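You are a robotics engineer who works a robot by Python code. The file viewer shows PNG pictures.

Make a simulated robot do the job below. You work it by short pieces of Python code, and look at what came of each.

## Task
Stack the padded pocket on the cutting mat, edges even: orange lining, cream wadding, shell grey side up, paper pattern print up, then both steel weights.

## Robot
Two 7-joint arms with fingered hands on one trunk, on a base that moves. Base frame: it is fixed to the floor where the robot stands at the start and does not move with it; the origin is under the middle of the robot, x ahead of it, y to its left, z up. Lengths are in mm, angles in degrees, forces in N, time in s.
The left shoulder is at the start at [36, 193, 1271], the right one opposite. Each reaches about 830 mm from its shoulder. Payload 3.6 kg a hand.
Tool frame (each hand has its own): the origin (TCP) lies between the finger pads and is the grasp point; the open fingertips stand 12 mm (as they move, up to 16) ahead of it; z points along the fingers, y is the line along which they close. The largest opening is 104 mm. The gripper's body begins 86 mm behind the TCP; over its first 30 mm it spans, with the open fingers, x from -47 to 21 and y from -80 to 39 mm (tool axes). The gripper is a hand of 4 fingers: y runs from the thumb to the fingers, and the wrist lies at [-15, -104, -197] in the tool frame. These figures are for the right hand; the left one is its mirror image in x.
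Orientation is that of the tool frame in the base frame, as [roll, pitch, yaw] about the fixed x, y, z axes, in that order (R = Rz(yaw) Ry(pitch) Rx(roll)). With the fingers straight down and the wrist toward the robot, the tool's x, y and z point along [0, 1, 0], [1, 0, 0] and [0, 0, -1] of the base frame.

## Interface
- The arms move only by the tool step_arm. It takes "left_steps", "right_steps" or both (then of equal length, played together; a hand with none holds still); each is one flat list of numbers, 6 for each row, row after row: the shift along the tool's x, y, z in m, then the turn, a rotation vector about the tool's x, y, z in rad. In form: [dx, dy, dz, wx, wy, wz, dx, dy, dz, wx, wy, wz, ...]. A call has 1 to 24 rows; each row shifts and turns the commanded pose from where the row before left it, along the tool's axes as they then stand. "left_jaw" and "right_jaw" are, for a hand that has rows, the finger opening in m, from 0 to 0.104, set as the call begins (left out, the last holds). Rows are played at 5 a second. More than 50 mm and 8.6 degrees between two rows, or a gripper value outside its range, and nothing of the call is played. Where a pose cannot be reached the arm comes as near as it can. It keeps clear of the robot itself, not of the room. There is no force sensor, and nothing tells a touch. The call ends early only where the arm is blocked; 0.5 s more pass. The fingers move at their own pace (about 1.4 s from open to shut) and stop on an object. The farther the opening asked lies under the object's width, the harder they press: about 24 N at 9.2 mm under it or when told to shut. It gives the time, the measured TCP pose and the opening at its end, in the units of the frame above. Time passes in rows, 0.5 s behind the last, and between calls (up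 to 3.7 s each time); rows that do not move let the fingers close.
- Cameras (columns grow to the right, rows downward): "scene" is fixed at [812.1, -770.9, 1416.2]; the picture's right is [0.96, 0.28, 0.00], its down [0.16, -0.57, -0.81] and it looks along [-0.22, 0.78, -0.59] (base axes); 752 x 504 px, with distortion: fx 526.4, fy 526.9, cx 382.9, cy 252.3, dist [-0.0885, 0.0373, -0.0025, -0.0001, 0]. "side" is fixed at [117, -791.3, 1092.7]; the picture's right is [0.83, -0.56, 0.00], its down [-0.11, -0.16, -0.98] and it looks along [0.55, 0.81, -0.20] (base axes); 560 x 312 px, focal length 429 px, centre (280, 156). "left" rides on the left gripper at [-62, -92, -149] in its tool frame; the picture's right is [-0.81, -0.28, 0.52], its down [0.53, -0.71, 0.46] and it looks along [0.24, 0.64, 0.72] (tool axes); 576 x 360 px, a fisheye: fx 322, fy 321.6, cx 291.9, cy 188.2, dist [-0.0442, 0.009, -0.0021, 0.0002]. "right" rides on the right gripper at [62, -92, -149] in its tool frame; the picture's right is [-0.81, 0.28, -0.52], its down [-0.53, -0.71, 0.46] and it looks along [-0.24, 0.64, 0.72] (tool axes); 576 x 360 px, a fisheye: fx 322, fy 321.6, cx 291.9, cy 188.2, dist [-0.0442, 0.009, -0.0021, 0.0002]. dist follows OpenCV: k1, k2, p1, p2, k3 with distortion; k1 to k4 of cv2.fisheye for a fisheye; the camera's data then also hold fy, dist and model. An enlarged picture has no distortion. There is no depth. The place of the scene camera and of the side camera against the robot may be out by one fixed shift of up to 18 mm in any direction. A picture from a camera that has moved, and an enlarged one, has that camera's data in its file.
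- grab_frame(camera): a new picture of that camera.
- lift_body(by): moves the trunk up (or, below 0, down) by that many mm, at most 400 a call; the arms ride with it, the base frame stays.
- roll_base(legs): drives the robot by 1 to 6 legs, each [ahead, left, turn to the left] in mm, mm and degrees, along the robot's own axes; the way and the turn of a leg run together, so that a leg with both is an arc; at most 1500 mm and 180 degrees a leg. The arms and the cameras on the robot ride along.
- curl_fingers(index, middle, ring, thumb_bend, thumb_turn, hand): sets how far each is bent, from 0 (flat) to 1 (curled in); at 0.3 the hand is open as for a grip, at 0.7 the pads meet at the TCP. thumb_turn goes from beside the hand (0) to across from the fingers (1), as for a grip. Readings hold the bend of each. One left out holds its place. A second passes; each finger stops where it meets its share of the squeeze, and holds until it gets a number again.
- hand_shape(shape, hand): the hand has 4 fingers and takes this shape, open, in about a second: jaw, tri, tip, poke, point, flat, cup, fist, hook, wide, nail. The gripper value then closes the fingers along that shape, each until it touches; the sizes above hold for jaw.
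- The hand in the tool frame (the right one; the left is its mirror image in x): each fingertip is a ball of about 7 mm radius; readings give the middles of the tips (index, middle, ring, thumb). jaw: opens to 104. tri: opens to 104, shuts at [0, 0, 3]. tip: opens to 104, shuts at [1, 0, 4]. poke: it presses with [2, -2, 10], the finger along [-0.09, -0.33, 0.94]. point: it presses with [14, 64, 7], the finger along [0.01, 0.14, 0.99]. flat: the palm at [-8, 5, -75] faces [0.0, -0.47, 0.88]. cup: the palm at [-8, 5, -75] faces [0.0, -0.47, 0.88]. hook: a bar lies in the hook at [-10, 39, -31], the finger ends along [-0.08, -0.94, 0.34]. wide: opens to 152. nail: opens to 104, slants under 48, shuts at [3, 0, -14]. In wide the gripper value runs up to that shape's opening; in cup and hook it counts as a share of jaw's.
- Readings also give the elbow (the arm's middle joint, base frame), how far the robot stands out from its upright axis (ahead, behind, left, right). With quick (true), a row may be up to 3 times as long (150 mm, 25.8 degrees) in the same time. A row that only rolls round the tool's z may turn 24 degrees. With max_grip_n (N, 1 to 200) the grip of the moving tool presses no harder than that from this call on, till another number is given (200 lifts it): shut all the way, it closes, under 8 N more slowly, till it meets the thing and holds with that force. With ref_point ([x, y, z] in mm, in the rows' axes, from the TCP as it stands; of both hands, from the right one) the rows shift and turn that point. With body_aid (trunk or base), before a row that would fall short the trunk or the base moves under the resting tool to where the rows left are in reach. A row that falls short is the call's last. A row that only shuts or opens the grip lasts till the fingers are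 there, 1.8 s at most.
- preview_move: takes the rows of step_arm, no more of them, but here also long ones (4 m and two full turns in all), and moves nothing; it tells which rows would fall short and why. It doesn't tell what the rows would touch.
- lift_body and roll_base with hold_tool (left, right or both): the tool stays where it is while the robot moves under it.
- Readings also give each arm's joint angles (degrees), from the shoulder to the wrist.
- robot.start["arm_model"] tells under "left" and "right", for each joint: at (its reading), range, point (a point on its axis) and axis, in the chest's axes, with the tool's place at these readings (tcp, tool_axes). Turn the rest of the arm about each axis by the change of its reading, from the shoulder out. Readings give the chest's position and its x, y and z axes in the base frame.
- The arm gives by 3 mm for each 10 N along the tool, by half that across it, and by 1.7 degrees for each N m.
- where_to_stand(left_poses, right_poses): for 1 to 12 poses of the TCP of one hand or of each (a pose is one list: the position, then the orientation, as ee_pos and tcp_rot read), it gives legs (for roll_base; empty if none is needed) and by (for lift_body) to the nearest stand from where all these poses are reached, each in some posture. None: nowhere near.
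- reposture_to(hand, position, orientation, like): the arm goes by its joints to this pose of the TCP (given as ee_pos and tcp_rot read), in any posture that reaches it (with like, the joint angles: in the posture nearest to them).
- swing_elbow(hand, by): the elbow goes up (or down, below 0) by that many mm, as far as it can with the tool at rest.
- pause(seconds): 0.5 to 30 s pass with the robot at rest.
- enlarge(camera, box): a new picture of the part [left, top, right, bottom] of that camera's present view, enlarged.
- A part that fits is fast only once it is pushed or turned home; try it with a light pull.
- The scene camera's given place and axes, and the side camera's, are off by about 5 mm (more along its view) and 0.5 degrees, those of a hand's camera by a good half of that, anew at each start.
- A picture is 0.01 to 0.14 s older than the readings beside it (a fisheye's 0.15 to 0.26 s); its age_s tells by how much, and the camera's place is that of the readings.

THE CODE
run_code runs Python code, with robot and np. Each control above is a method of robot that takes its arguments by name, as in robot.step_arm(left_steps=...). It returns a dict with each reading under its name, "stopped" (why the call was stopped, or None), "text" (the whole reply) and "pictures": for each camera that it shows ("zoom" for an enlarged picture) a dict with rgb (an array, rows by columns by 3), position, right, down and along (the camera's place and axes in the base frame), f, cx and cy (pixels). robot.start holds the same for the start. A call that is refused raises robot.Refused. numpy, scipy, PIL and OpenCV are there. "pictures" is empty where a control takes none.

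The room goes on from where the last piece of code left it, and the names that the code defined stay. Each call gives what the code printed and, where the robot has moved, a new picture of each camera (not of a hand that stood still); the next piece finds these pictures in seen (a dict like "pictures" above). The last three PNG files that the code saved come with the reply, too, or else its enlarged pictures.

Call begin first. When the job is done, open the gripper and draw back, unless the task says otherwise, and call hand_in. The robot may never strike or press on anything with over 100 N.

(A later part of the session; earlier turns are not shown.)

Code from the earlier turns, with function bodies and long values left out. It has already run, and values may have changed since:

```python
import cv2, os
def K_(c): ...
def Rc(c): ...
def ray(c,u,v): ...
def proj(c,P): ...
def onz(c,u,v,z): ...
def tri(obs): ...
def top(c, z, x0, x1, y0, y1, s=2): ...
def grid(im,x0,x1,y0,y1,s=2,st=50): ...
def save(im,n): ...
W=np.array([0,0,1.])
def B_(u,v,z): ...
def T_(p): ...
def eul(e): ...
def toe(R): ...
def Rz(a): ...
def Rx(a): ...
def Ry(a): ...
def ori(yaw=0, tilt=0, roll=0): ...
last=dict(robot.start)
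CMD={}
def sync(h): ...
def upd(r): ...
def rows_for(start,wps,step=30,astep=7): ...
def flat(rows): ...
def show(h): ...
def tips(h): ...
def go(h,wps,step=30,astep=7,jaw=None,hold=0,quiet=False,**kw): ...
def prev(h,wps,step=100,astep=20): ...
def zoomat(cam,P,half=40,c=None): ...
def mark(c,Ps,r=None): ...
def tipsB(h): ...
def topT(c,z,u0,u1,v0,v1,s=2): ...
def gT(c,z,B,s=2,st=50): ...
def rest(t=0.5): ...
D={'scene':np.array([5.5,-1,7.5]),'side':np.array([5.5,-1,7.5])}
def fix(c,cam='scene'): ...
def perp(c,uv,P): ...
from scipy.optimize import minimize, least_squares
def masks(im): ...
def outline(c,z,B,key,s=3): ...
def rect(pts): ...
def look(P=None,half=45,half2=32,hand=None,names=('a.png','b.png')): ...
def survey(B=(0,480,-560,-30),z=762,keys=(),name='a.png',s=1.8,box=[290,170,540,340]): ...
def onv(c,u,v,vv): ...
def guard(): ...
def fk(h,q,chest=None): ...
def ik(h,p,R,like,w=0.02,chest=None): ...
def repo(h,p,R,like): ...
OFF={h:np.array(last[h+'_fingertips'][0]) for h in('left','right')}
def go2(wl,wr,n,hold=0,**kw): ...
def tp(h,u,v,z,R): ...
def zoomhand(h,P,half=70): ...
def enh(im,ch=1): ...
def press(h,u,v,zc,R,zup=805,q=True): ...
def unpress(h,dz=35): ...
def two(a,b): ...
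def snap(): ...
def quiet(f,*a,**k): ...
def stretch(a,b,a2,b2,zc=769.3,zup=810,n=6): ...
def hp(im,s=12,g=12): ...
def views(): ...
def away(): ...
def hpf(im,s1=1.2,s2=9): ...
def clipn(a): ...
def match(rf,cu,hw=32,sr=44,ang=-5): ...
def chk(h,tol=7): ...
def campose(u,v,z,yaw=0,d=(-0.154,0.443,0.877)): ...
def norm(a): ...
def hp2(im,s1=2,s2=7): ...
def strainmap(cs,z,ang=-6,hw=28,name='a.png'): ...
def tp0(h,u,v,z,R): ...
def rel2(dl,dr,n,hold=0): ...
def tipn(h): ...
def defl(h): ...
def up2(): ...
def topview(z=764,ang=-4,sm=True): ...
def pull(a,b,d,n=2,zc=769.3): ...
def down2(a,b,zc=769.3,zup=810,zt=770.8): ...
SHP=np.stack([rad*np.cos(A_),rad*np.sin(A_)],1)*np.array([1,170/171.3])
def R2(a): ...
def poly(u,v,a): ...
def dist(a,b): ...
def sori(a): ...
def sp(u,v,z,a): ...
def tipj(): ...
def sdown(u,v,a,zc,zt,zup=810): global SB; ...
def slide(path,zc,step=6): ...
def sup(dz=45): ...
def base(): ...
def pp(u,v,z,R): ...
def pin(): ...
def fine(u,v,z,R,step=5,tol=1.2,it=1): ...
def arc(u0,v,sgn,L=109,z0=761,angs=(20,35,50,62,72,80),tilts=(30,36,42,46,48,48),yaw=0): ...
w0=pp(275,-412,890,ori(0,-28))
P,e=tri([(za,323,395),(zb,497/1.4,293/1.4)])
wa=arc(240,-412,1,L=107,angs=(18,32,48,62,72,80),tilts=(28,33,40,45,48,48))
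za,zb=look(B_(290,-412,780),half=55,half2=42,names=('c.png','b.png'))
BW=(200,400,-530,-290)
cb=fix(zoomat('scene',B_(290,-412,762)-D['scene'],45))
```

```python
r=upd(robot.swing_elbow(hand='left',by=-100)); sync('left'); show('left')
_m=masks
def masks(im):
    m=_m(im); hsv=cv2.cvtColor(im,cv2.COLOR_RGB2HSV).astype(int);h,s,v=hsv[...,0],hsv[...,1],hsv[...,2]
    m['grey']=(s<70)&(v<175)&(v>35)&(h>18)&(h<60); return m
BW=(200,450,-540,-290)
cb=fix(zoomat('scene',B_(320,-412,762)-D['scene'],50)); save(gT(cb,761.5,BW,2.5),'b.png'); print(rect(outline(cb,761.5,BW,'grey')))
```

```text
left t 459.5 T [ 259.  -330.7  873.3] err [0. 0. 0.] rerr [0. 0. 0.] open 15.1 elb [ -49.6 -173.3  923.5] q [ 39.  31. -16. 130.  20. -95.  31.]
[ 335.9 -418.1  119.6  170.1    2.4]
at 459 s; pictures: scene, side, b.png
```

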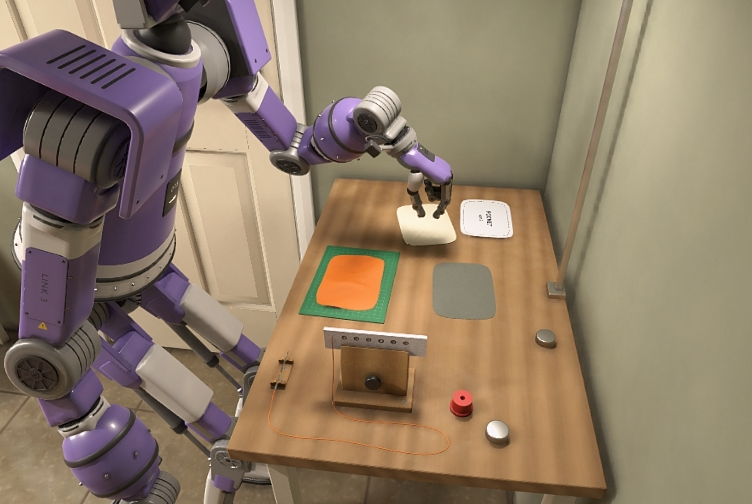

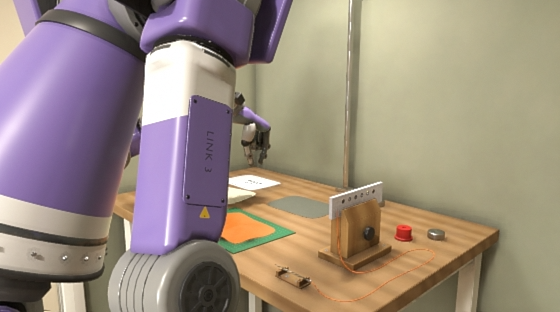

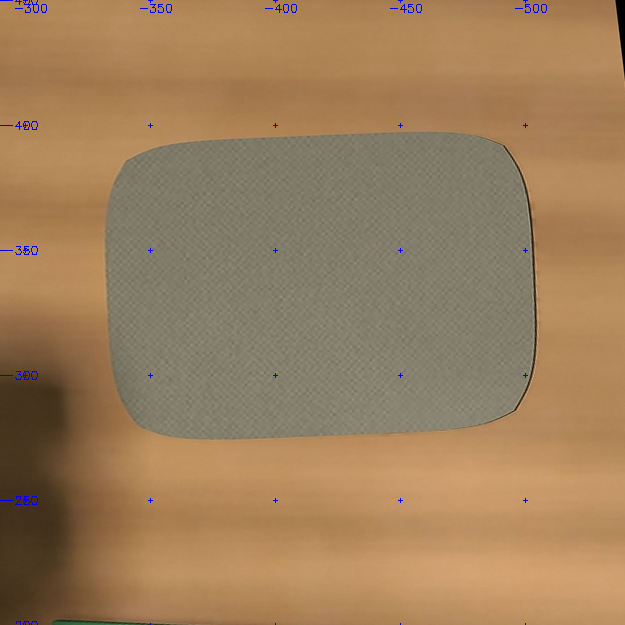

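```python
def tuck(lim=-165):
    e=T_(last['left_elbow'])
    if e[1]>lim:
        p,R=CMD['left']; upd(robot.swing_elbow(hand='left',by=-40)); sync('left'); print('tuck',e,T_(last['left_elbow']))
r=upd(robot.roll_base(legs=[[-90,0,0]])); r=upd(robot.lift_body(by=80)); sync('left');sync('right'); base(); show('left')
upd(robot.hand_shape(shape='jaw',hand='left'))
r=go('left',[sp(250,-260,860,10)],step=25,jaw=104,max_grip_n=200); guard(); tuck()
ft=np.array(last['left_fingertips']); OFFJ=(ft[0]+ft[1])/2; print(ft)
r=go('left',[sp(262,-189,815,13.8)],step=25); guard(); tuck()
sdown(262,-189,13.8,767.0,770.0,zup=800)
slide([(215,-192,8),(150,-200,2)],767.0)
c=survey(B=(-60,340,-420,-30),z=763,keys=['wad'],box=[270,170,480,310])
```

```text
base [-294.3 -518.9    0. ] 9.2 [-495.0, 41.0] [-273.7 -520.1 1277.4]
left t 462.6 T [ 170.  -330.   953.4] err [0. 0. 0.] rerr [0. 0. 0.] open 15.1 elb [-154.2 -194.7 1007.3] q [ 31.  28. -16. 122.  18. -92.  27.]
left t 465.0 T [ 194.8 -272.5  873.4] err [0.7 0.2 1. ] rerr [-0.2 -0.1 -0.2] open 98.6 elb [-144.9 -194.5 1007.7] q [ 33.  26. -15. 103.  16. -87.  27.]
[[ -6.2  57.6   3. ]
 [ 10.7  59.    4.3]
 [ 28.9  59.   -0.7]
 [ -0.4 -58.2   2. ]]
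left t 466.3 T [ 205.7 -204.6  828.7] err [-1.5  0.3  1.1] rerr [-0.5 -0.2 -0.1] open 98.6 elb [-153.7 -181.9 1012.8] q [ 32.  29. -11.  91.  18. -75.  24.]
down [ 261.7 -189.6  768.5] [-1.4 -0.9 -2.7] [768.9 768.1 773.8 786.2]
at [ 151.4 -201.5  768.4] [-266.3 -143.9 1015.7]
wad [ 154.  -212.   120.7  162.2   51. ]
at 475 s; pictures: scene, right, left, side, a.png
```

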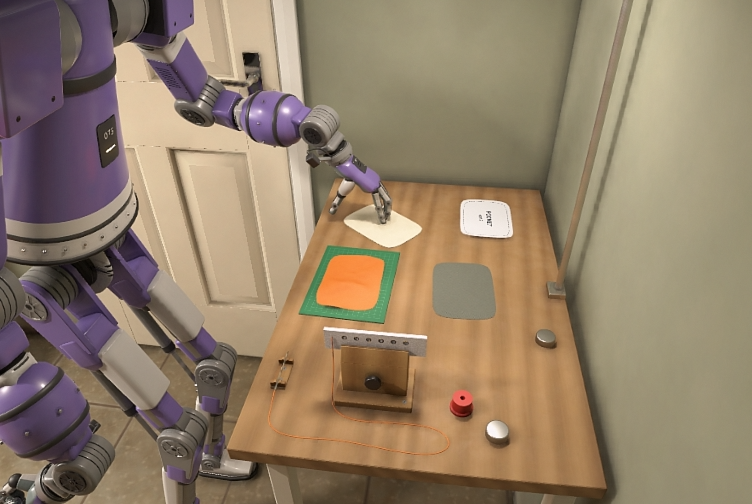

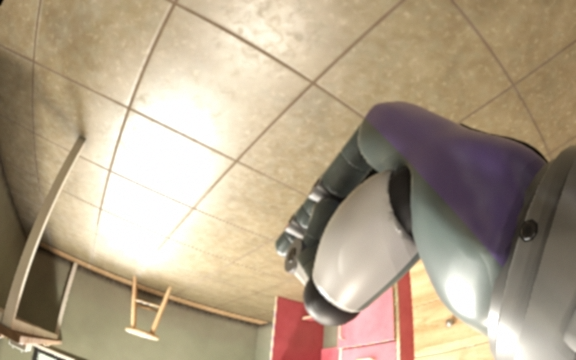

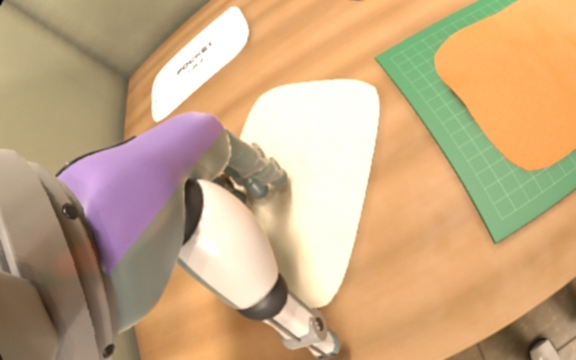

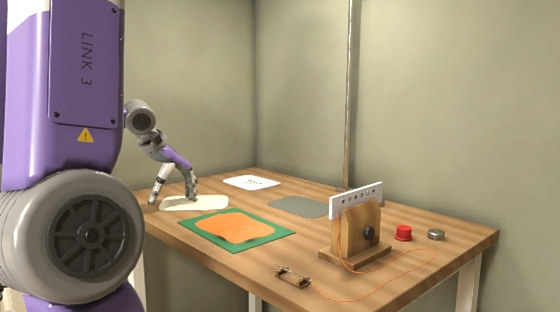

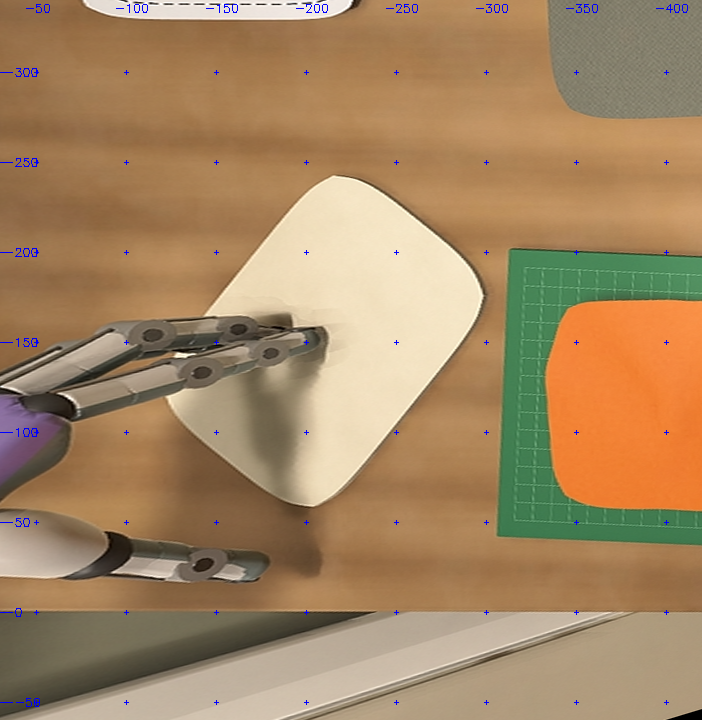

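```python
sup(35)
r=go('left',[sp(160,-260,820,25)],step=20); tuck()
def sori(a): return ori(a,-9,4.0)
def fitpose(c,z,B,key,guess,trim=2.0):
    pts=outline(c,z,B,key)
    def f(x):
        q=(pts-x[:2])@R2(x[2]); a=np.arctan2(q[:,1],q[:,0]); rr=np.interp(a,np.arctan2(SHP[:,1],SHP[:,0])[OS],np.linalg.norm(SHP,axis=1)[OS],period=2*np.pi)
        return np.linalg.norm(q,axis=1)-rr
    s=least_squares(f,guess,loss='cauchy',f_scale=0.7); e=f(s.x)
    print(key,'pose',s.x,'inliers',round(float(np.mean(np.abs(e)<trim)),2)); return s.x
OS=np.argsort(np.arctan2(SHP[:,1],SHP[:,0]))
BF=(-60,340,-420,-30)
def shot(box=[270,170,480,310]): return fix(robot.enlarge(camera='scene',box=box)['pictures']['zoom'])
x=fitpose(shot(),763,BF,'wad',[150,-208,51])
sdown(x[0],x[1],48,765.6,769.5,zup=800)
slide([(x[0],-197,40),(140,-195,15),(120,-200,-2)],765.6)
c=shot(); x=fitpose(c,763,BF,'wad',[120,-200,0]); save(gT(c,763,BF,1.8),'a.png')
```

```text
left t 478.4 T [ 109.5 -287.3  834.5] err [ 0.1 -1.   1.9] rerr [-0.1 -0.3  0.1] open 98.9 elb [-223.6 -216.2  977.1] q [ 16.  22. -13. 116.   1. -90.  42.]
wad pose [ 144.9 -209.6   53.6] inliers 0.54
down [ 144.5 -207.1  768.6] [ 0.2  0.2 -2.1] [768.8 768.4 774.6 786.1]
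at [ 122.4 -199.8  766.6] [-284. -119. 1039.]
Traceback (most recent call last):
  File "code78", line 17, in <module>
    slide([(x[0],-197,40),(140,-195,15),(120,-200,-2)],765.6)
    ~~~~~^^^^^^^^^^^^^^^^^^^^^^^^^^^^^^^^^^^^^^^^^^^^^^^^^^^^
  File "code61", line 17, in slide
    go('left',[sp(u+SB[0],v+SB[1],zc+SB[2],a) for u,v,a in path],step=step,astep=2,hold=1,quiet=True); print('at',tipj(),T_(last['left_elbow'])); guard()
                                                                                                                                                  ~~~~~^^
  File "code27", line 3, in guard
    e=T_(last['left_elbow']); assert e[1]<-130 , e
                                     ^^^^^^^^^
AssertionError: [-284. -119. 1039.]
at 489 s; pictures: scene, left, side, 508_zoom.png
```

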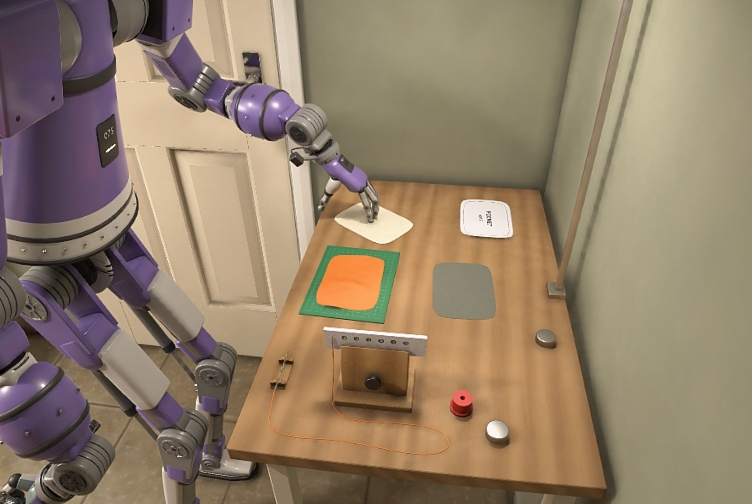

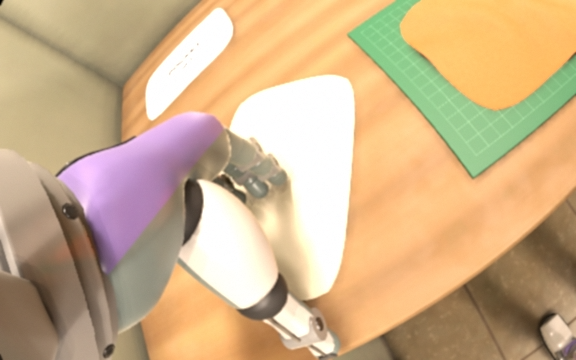

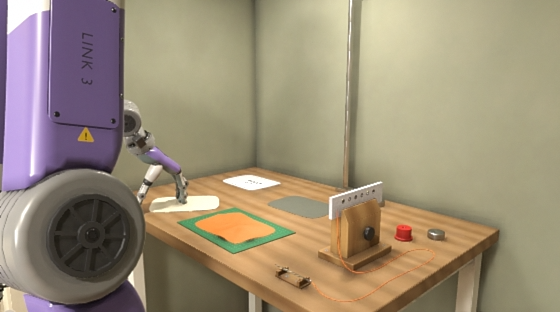

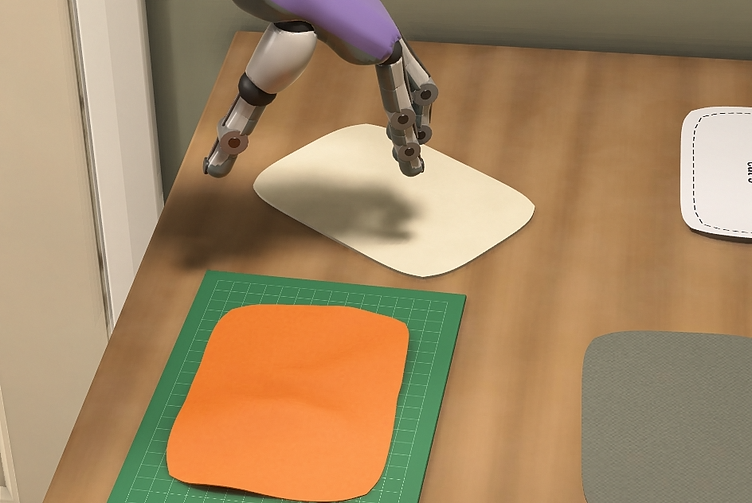

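```python
p,R=CMD['left']; go('left',[(p+W*10,R)],step=3,quiet=True)
upd(robot.swing_elbow(hand='left',by=-60)); sync('left'); show('left')
r=go('left',[(B_(100,-260,850),ori(20,0))],step=15); tuck()
r=upd(robot.roll_base(legs=[[0,-60,0]])); sync('left');sync('right'); base(); show('left')
c=shot(); x=fitpose(c,763,BF,'wad',[120,-200,45]); save(gT(c,763,BF,1.8),'a.png')
```

```text
left t 493.9 T [  61.4 -198.9  786.3] err [0. 0. 0.] rerr [0. 0. 0.] open 96.0 elb [-298.9 -194.8  991.5] q [  1.  24.   7. 111.  22. -68.  -1.]
left t 495.9 T [ 101.7 -261.1  850.7] err [ 1.7 -1.1  0.7] rerr [-0.5  0.  -0. ] open 96.0 elb [-282.8 -257.9  966.5] q [  6.  13.   1. 123.  -2. -78.  25.]
base [-289.3 -578.8    0. ] 9.3 [-495.0, 42.0] [-273.1 -580.7 1277.1]
left t 497.5 T [ 100.4 -319.3  851.2] err [0. 0. 0.] rerr [0. 0. 0.] open 96.0 elb [-282.4 -314.2  968.4] q [  6.  13.   1. 123.  -2. -78.  25.]
wad pose [ 123.6 -199.2   55.9] inliers 0.62
at 498 s; pictures: scene, right, left, side, a.png
```

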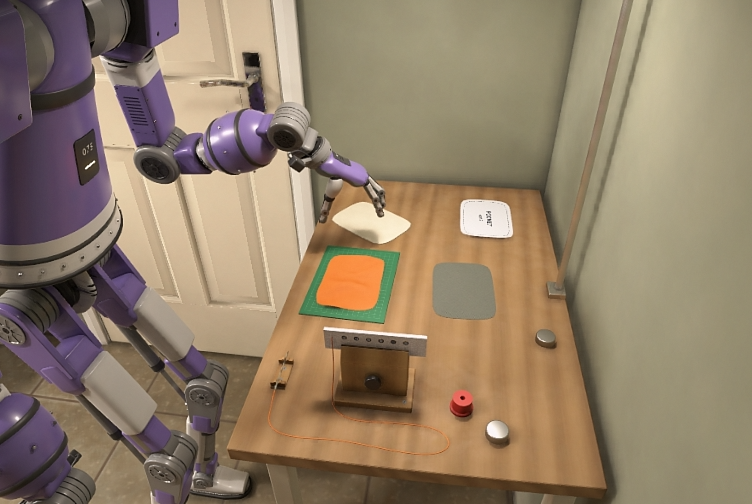

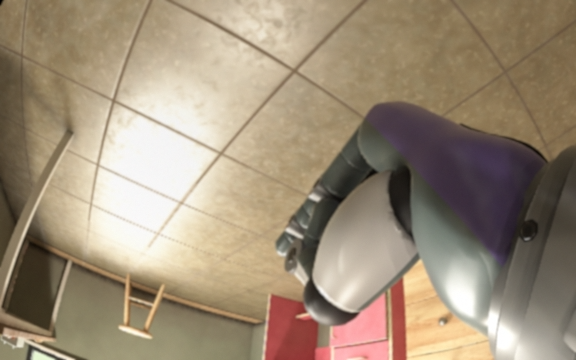

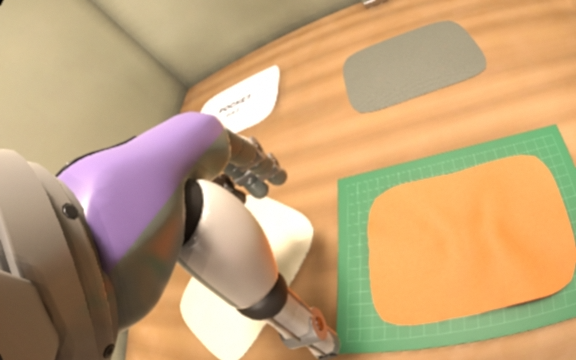

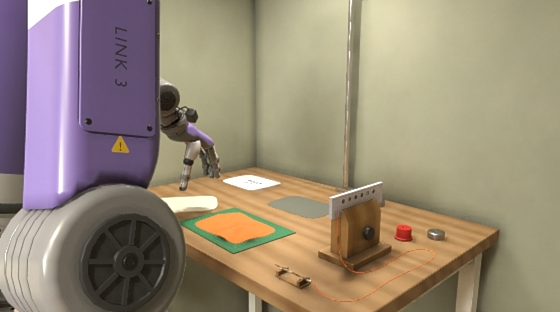

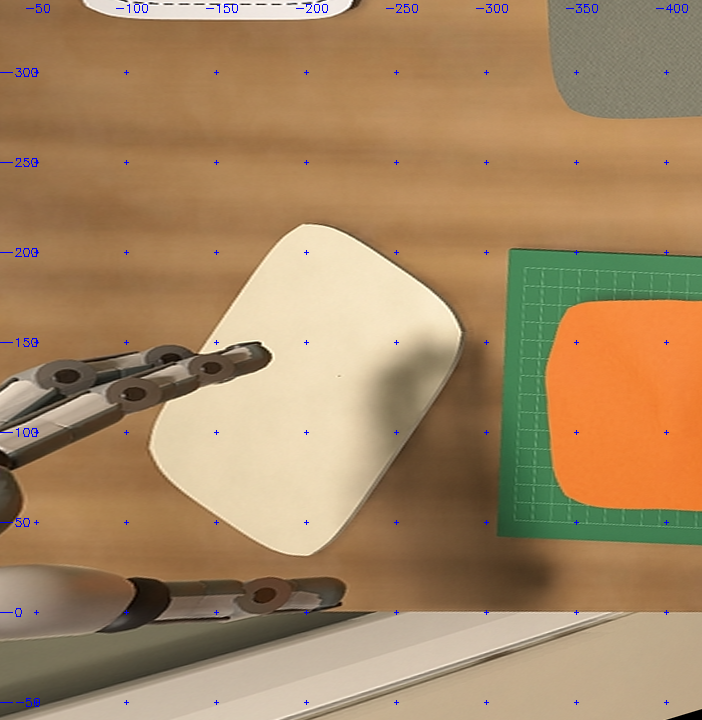

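```python
upd(robot.hand_shape(shape='tip',hand='left'))
r=go('left',[],jaw=68,hold=6,quiet=True); ft=np.array(last['left_fingertips']); print(ft)
OFFJ=(ft[0]+ft[3])/2
def sori(a): return ori(a,0.8,0)
r=go('left',[sp(123,-230,830,40)],step=20); guard()
sdown(x[0],x[1],56,766.3,769.5,zup=800)
slide([(118,-198,40),(110,-198,25)],766.3); print(tips('left')[[0,3]])
c=shot(); x=fitpose(c,763,BF,'wad',[110,-198,25]); save(gT(c,763,BF,1.8),'a.png')
```

```text
[[  0.   39.1   4. ]
 [  9.1  -3.5 -47.8]
 [ 24.8  -7.1 -54.2]
 [ -0.5 -41.8   1.7]]
left t 504.2 T [ 123.1 -231.5  832. ] err [-0.8 -2.5 -0.9] rerr [-0.   0.  -0.1] open 64.4 elb [-250.1 -313.1  969. ] q [ 12.  13.   9. 111.  -8. -77.  36.]
down [ 123.1 -200.4  768.8] [-2.1  0.3 -0.1] [768.8 819.5 828.2 767.8]
at [ 110.1 -198.8  769.2] [-278.3 -239.   994.5]
[[ 138.2 -185.5  768.6]
 [  89.7 -211.4  768.6]]
wad pose [  75.3 -204.    62.8] inliers 0.21
at 513 s; pictures: scene, left, side, a.png
```

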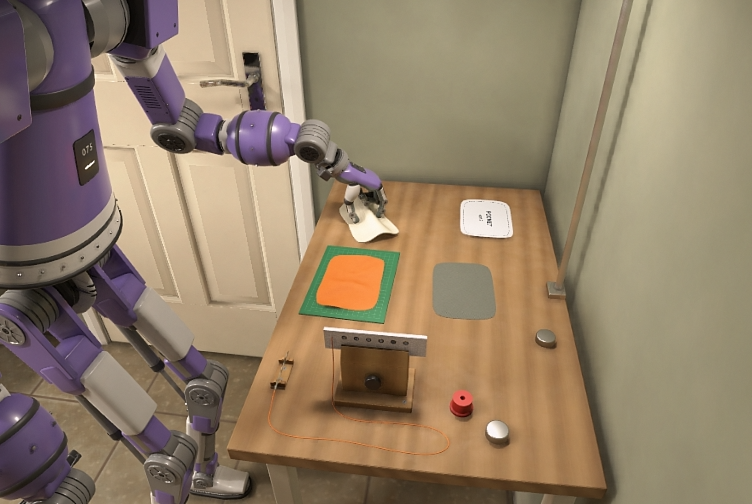

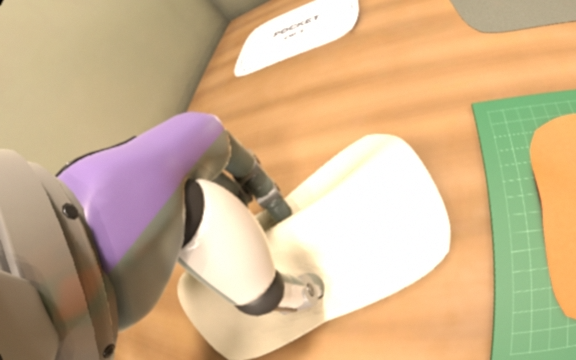

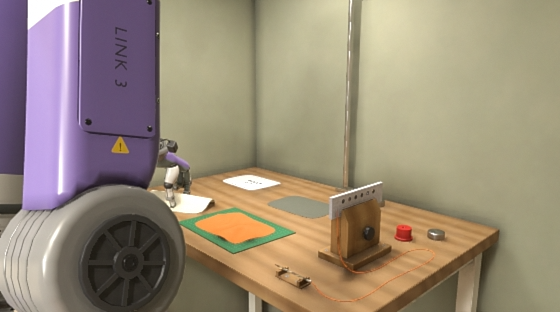

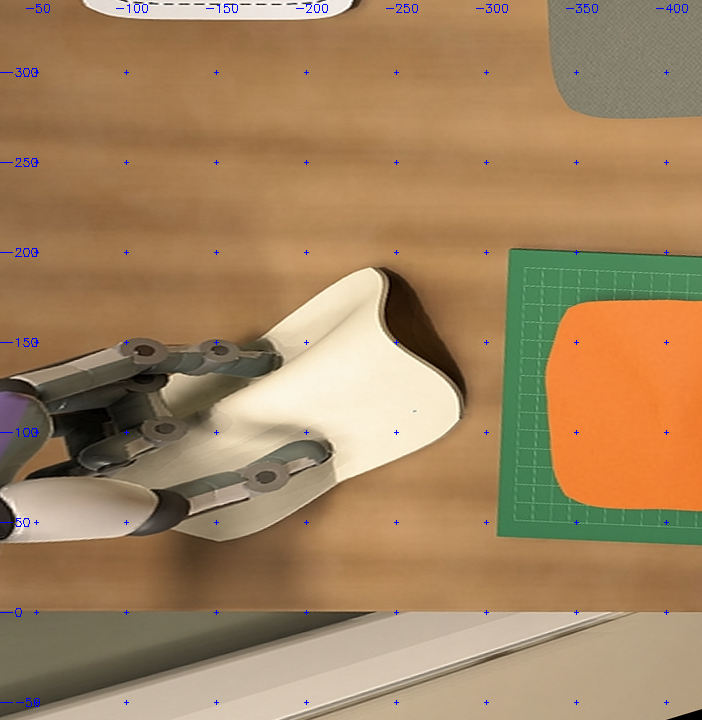

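```python
p,R=CMD['left']
go('left',[(p+W*5,R)],step=1.5,jaw=72,hold=4); print(tips('left')[[0,3]])
go('left',[(p+W*50,R)],step=8); 
r=go('left',[(B_(90,-320,860),ori(10,0))],step=20); guard()
c=shot(); x=fitpose(c,763,BF,'wad',[110,-198,25]); save(gT(c,763,BF,1.8),'a.png')
za,zb=look(B_(110,-200,765),half=36,half2=28,names=('b.png','c.png'))
```

```text
left t 515.1 T [ 109.8 -197.   773. ] err [ 0.8 -0.1 -1. ] rerr [-0.1 -0.1 -0.2] open 71.0 elb [-280.7 -237.8  996.6] q [  4.  28.   5. 101.   9. -56.  32.]
[[ 148.2 -178.8  769.7]
 [  69.6 -216.1  769. ]]
left t 516.8 T [ 109.3 -197.1  819.2] err [ 0.3 -0.2  0.2] rerr [-0.2 -0.1 -0.2] open 71.5 elb [-284.3 -226.8 1002.2] q [  4.  30.   7. 109.  12. -64.  32.]
left t 518.8 T [  91.8 -322.4  860.5] err [ 1.8 -2.4  0.5] rerr [-0.4  0.2  0.1] open 71.5 elb [-284.3 -238.1  998.4] q [  4.  29.  -4. 125.  10. -74.  30.]
wad pose [ 101.8 -199.6   25.8] inliers 0.68
at 519 s; pictures: scene, left, side, a.png, b.png, c.png
```

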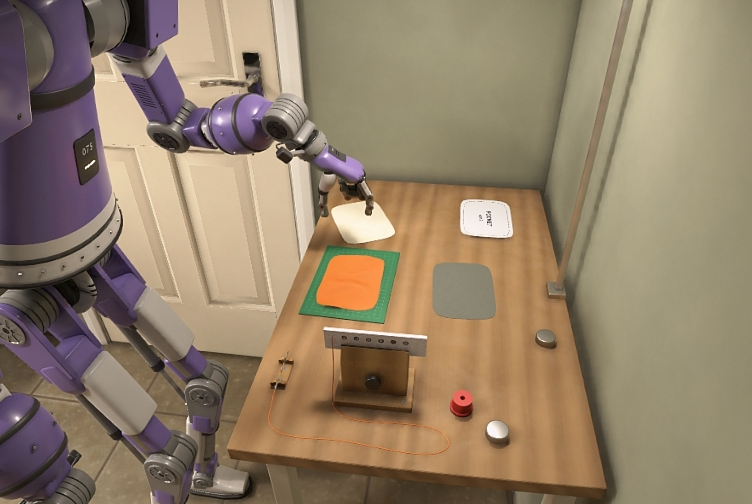

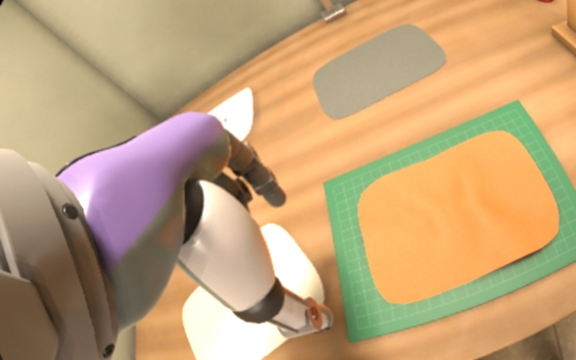

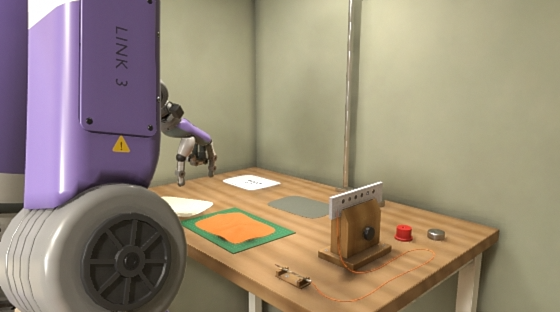

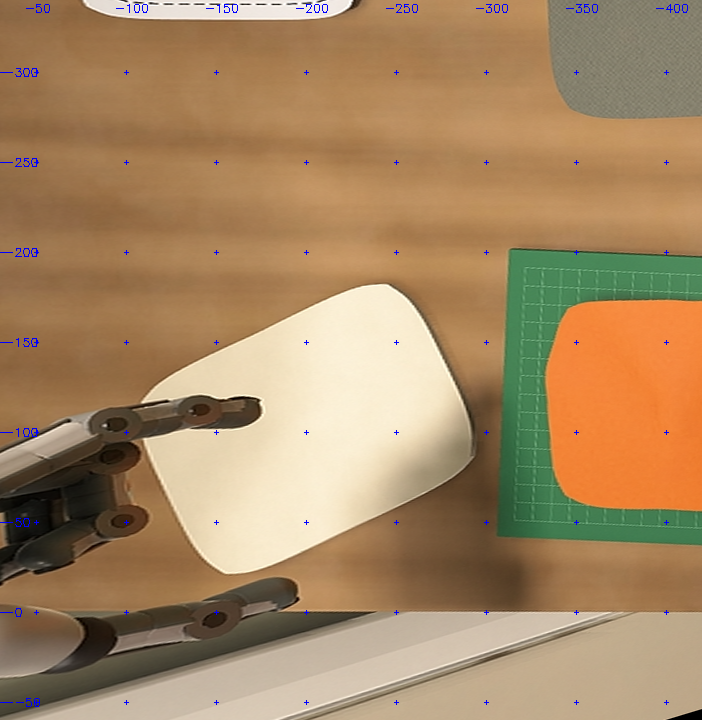

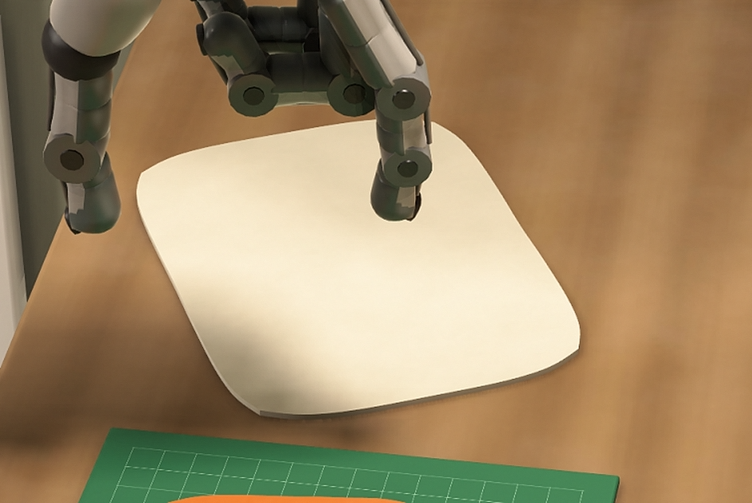

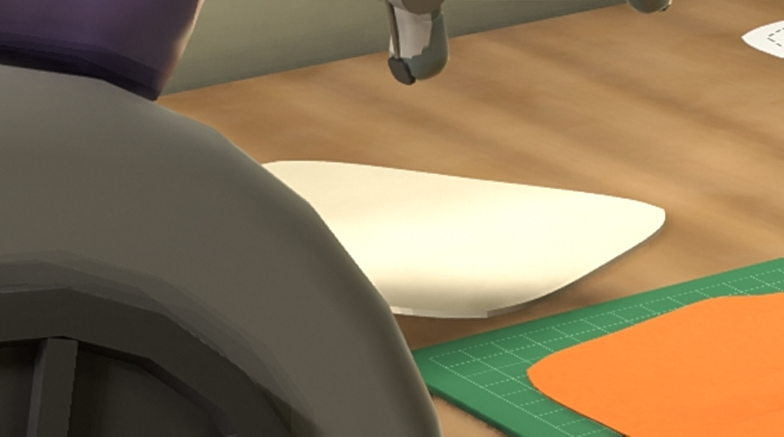

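```python
upd(robot.hand_shape(shape='poke',hand='left')); rest(1.5); OFFJ=np.array(last['left_fingertips'][0]); print(OFFJ); OFF['left']=OFFJ
def sori(a): return ori(a,8,0)
def simpush(x,rl,d,c=50,n=40):
    x=np.array(x,float)
    for i in range(n):
        r=R2(x[2])@rl; rp=np.array([-r[1],r[0]]); M=np.eye(2)+np.outer(rp,rp)/c**2
        f=np.linalg.solve(M,np.array(d)/n); x+=np.r_[f,np.degrees(rp@f/c**2)]
    return x
def planpush(x,goal,rx=-12,c=50,axis=0,lim=60):
    def mk(p): return np.array([rx,p[0]]) if axis==0 else np.array([p[0],rx])
    s=least_squares(lambda p: simpush(x,mk(p),p[1:],c)-goal,[0,goal[0]-x[0],goal[1]-x[1]],bounds=([-lim,-500,-500],[lim,500,500]))
    rl=mk(s.x); a=np.array(x[:2])+R2(x[2])@rl; print('contact',rl,'from',a,'to',a+s.x[1:],'pred',simpush(x,rl,s.x[1:],c)); return a,a+s.x[1:]
a,b=planpush(x,[60,-203,2])
YW=10
sdown(*a,YW,766.8,769.5,zup=800); slide([(*b,YW)],766.8); sup(30)
def clear(): go('left',[sp(60,-150,850,20)],step=20,quiet=True); guard()
c=shot(); x=fitpose(c,763,BF,'wad',[60,-203,2]); save(gT(c,763,BF,1.8),'a.png')
```

```text
[-1.4  1.3  3.3]
contact [-12.  -23.4] from [ 101.2 -225.9] to [  48.8 -226.9] pred [  60. -203.    2.]
down [ 102.2 -222.9  768.7] [0.4 2.  1.3] [769.2 818.1 824.7 812.1]
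at [  49.  -224.3  767.7] [-363.1 -222.4 1029.2]
wad pose [  49.5 -200.9   22.5] inliers 0.68
at 531 s; pictures: scene, left, side, a.png
```

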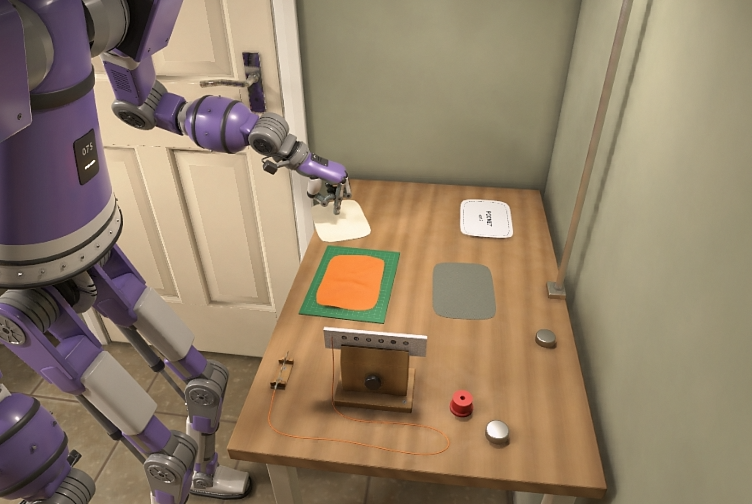

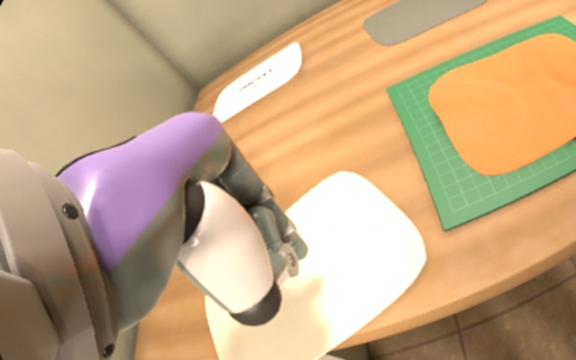

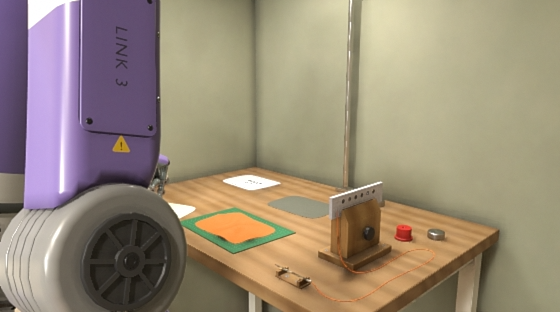

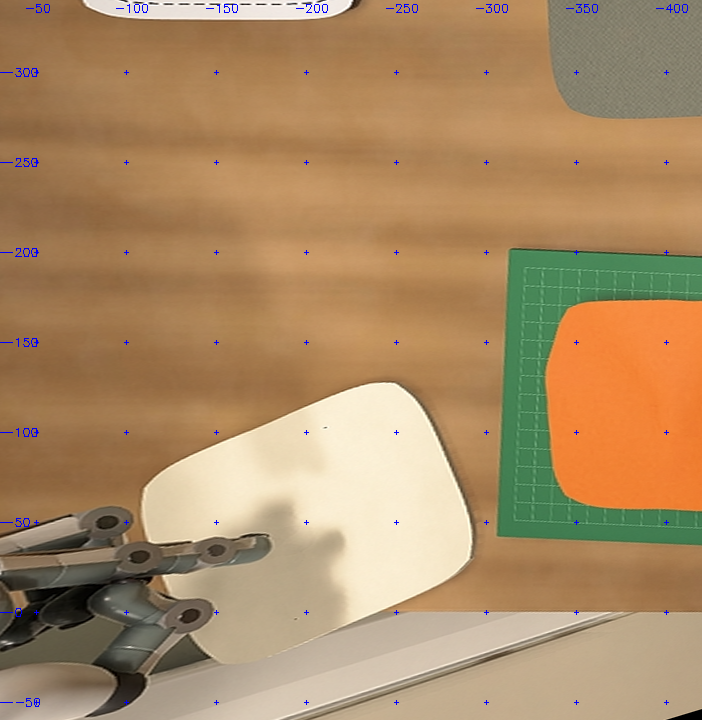

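```python
sdown(58,-203,YW,767.2,769.5,zup=800); slide([(39,-203,YW)],767.2,step=4); sup(30)
r=go('left',[sp(150,-260,850,10)],step=20); guard()
c=shot(); xw=fitpose(c,763,BF,'wad',[31,-201,22]); save(gT(c,763,BF,1.8),'a.png')
```

```text
down [  58.2 -203.5  767.3] [-0.8 -1.   0.1] [766.4 816.7 823.3 810.7]
at [  38.8 -204.7  768.6] [-371.1 -211.7 1040.9]
left t 540.1 T [ 148.5 -259.3  851.9] err [ 0.4 -0.3 -1.2] rerr [ 0.   0.  -0.1] open 0.1 elb [-266.8 -215.7 1008.3] q [  7.  33.  -1. 113.  14. -59.  27.]
wad pose [  30.4 -201.7   22.5] inliers 0.25
at 540 s; pictures: scene, left, side, a.png
```

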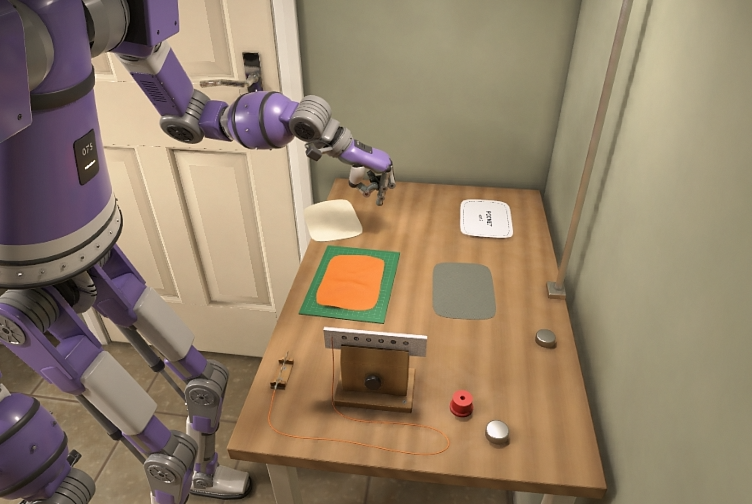

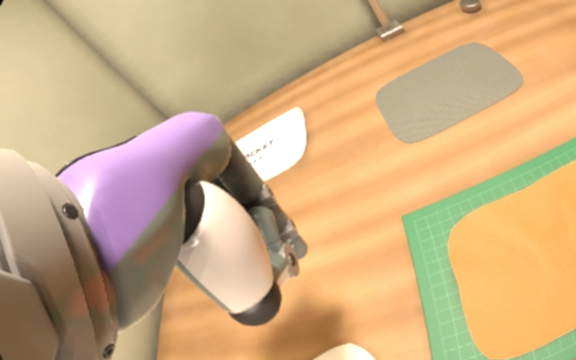

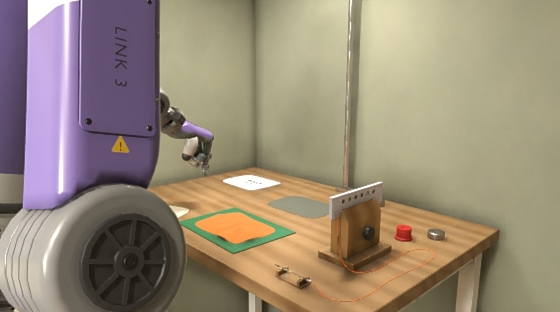

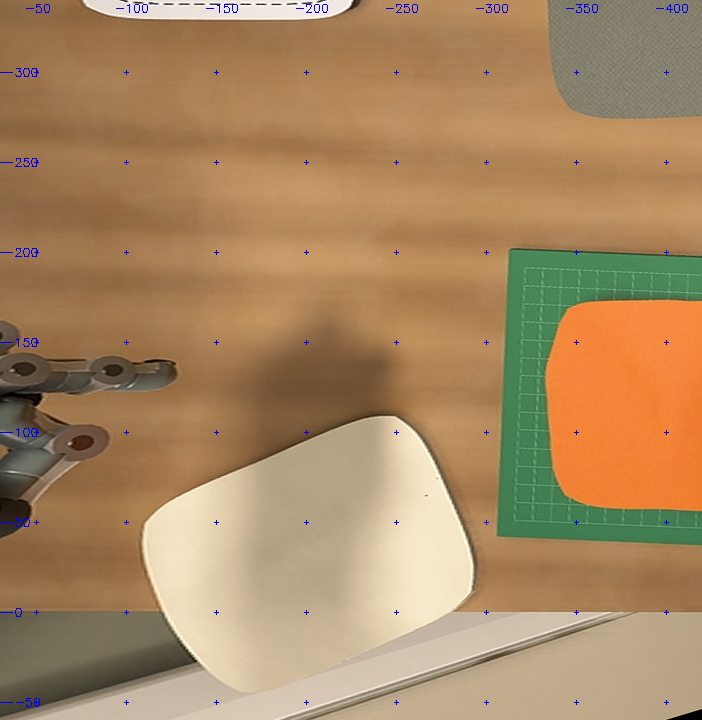

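```python
r=upd(robot.roll_base(legs=[[-155,0,0]])); sync('left')
r=upd(robot.lift_body(by=-80,hold_tool='left')); sync('left');sync('right'); base(); show('left')
upd(robot.hand_shape(shape='tip',hand='left'))
def edgept(x,d): return np.array(x[:2])+R2(x[2])@np.array([-d,0])
aw=xw[2]; RP=ori(aw,65)
w=[(B_(-70,-260,840),ori(aw,25)),pp(*edgept(xw,110),772,RP)]
prev('left',w)
r=go('left',w[:1],step=20,jaw=30,max_grip_n=3); guard(); r=go('left',w[1:],step=15,astep=5); guard(); chk('left')
fine(*edgept(xw,85),761.5,RP,step=10)
za,zb=look(B_(-15,-220,760),half=34,half2=26)
zl=zoomhand('left',B_(*edgept(xw,60),760),110); save(zl['rgb'],'c.png')
```

```text
base [-445.9 -577.2    0. ] 8.9 [-415.0, 121.0] [-397.2 -579.  1190.7]
left t 543.8 T [  -7.4 -258.8  854.5] err [0. 0. 0.] rerr [0. 0. 0.] open 0.1 elb [-401.2 -183.8  941.7] q [ 15.  40.   7. 130.  21. -73.  30.]
every row is in reach
left fingertips at the last pose, as now bent (base frame): [[338.0, 153.0, 822.0], [273.0, 124.0, 788.0], [257.0, 133.0, 789.0], [296.0, 127.0, 717.0]]
left t 546.3 T [ -70.7 -260.5  838.1] err [-0.7 -0.5 -1.9] rerr [ 0.1 -0.2 -0.1] open 37.0 elb [-524.4 -282.2  925.9] q [ -8.  19.  10. 140. -14. -52.  39.]
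left t 549.3 T [ -75.9 -244.9  772.5] err [-1.3 -0.6 -1.6] rerr [0.2 0.2 0. ] open 29.4 elb [-514.7 -263.1  929.7] q [  -7.   25.  -11.   98. -117.  -56.  139.]
pin [ -47.1 -233.7  761.7] open 29.4 elb [-491.5 -257.2  917. ] q [  -2.   25.  -12.   94. -116.  -55.  140.]
at 551 s; pictures: scene, right, left, side, a.png, b.png, c.png
```

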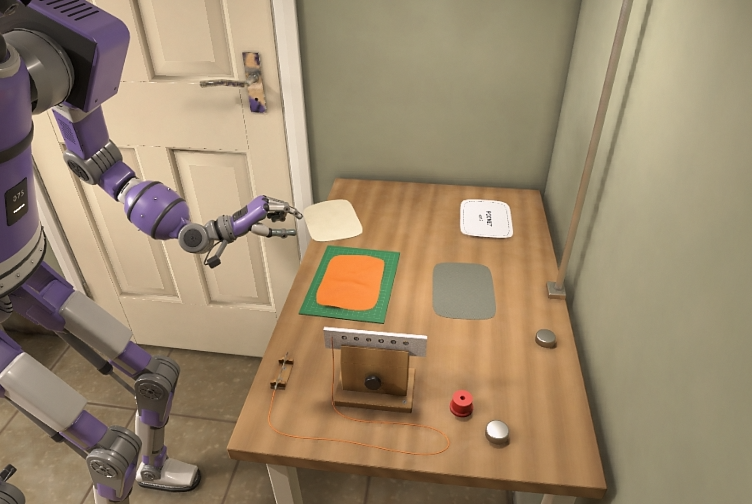

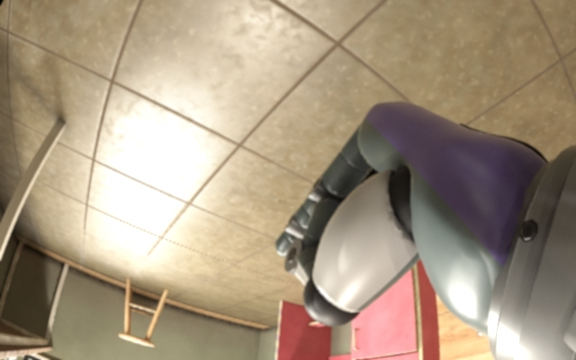

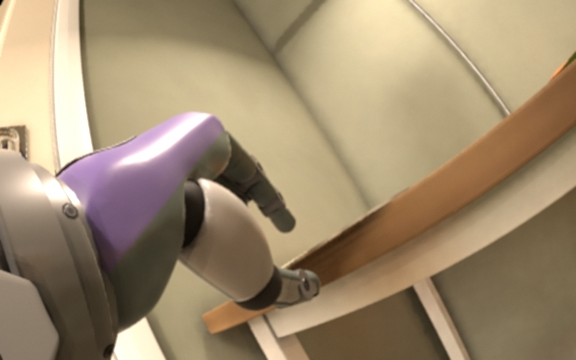

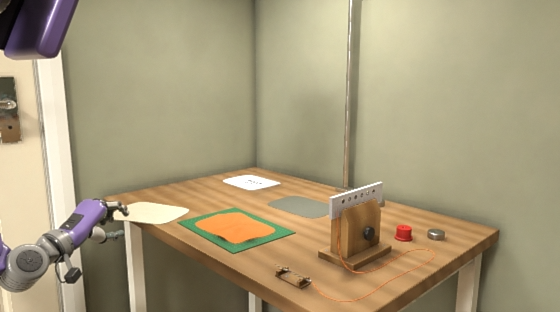

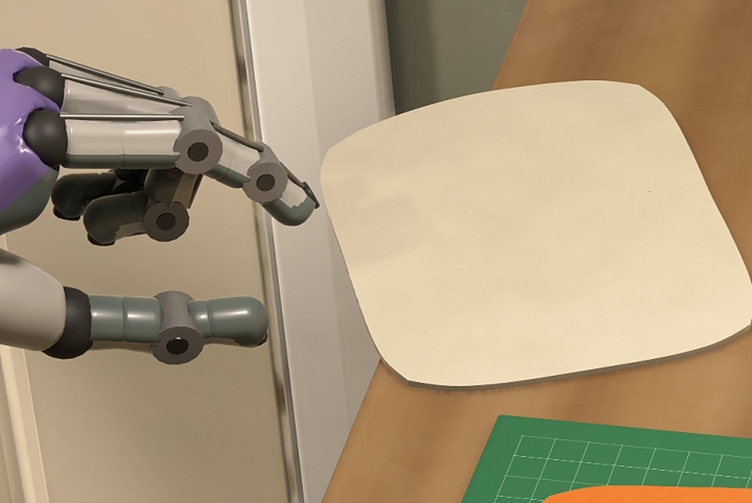

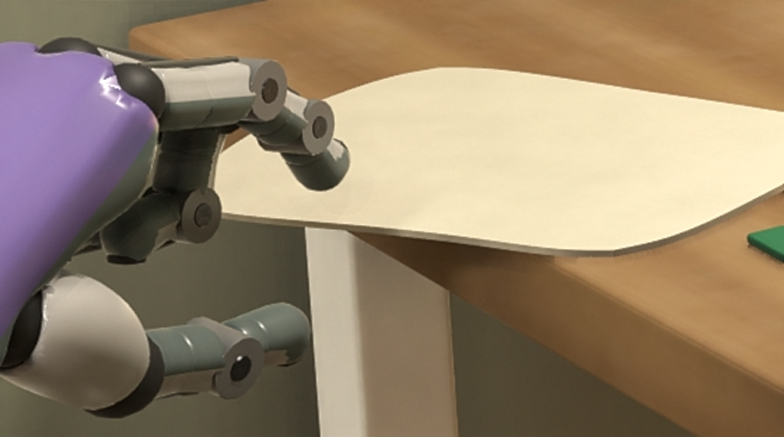

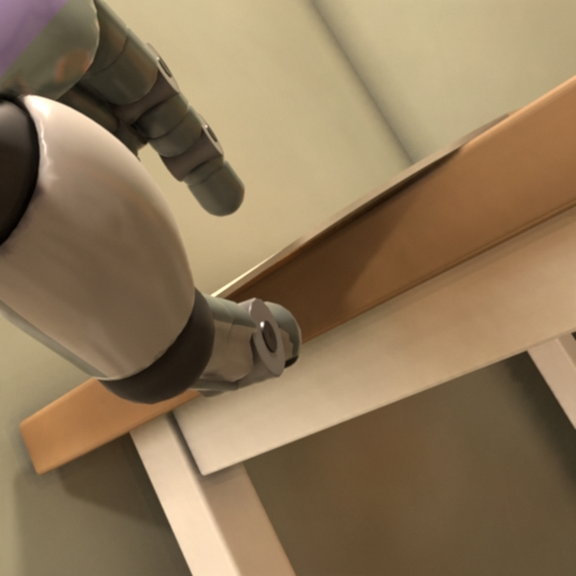

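```python
fine(*edgept(xw,48),762,RP,step=5)
print(tips('left')[[0,3]])
r=go('left',[],jaw=0,hold=9,max_grip_n=3); print(last['left_fingertips'])
za,zb=look(B_(10,-210,765),half=36,half2=26,names=('a.png','d.png'))
fine(*edgept(xw,46),795,ori(aw,55),step=4,it=0)
za,zb=look(B_(20,-210,775),half=40,half2=30,names=('c.png','b.png'))
```

```text
pin [ -12.5 -220.8  762.5] open 29.4 elb [-464.9 -254.5  913. ] q [   3.   26.  -11.   91. -114.  -52.  140.]
[[  -3.9 -216.9  783.5]
 [ -21.9 -223.   741.8]]
left t 557.2 T [ -15.9 -221.3  764.6] err [ 1.5 -0.7  0.5] rerr [ 0.2  0.1 -0.1] open 0.0 elb [-464.9 -254.5  913. ] q [   3.   26.  -11.   91. -114.  -52.  140.]
[[-1.0, 7.9, 4.6], [8.9, -2.9, -53.6], [25.2, -6.6, -61.2], [-0.2, -6.7, 3.9]]
pin [ -10.7 -219.9  796. ] open 0.0 elb [-497.8 -265.7  919.3] q [ -3.  23.  -0. 108. -94. -34. 117.]
at 560 s; pictures: scene, left, side, d.png, c.png, b.png
```

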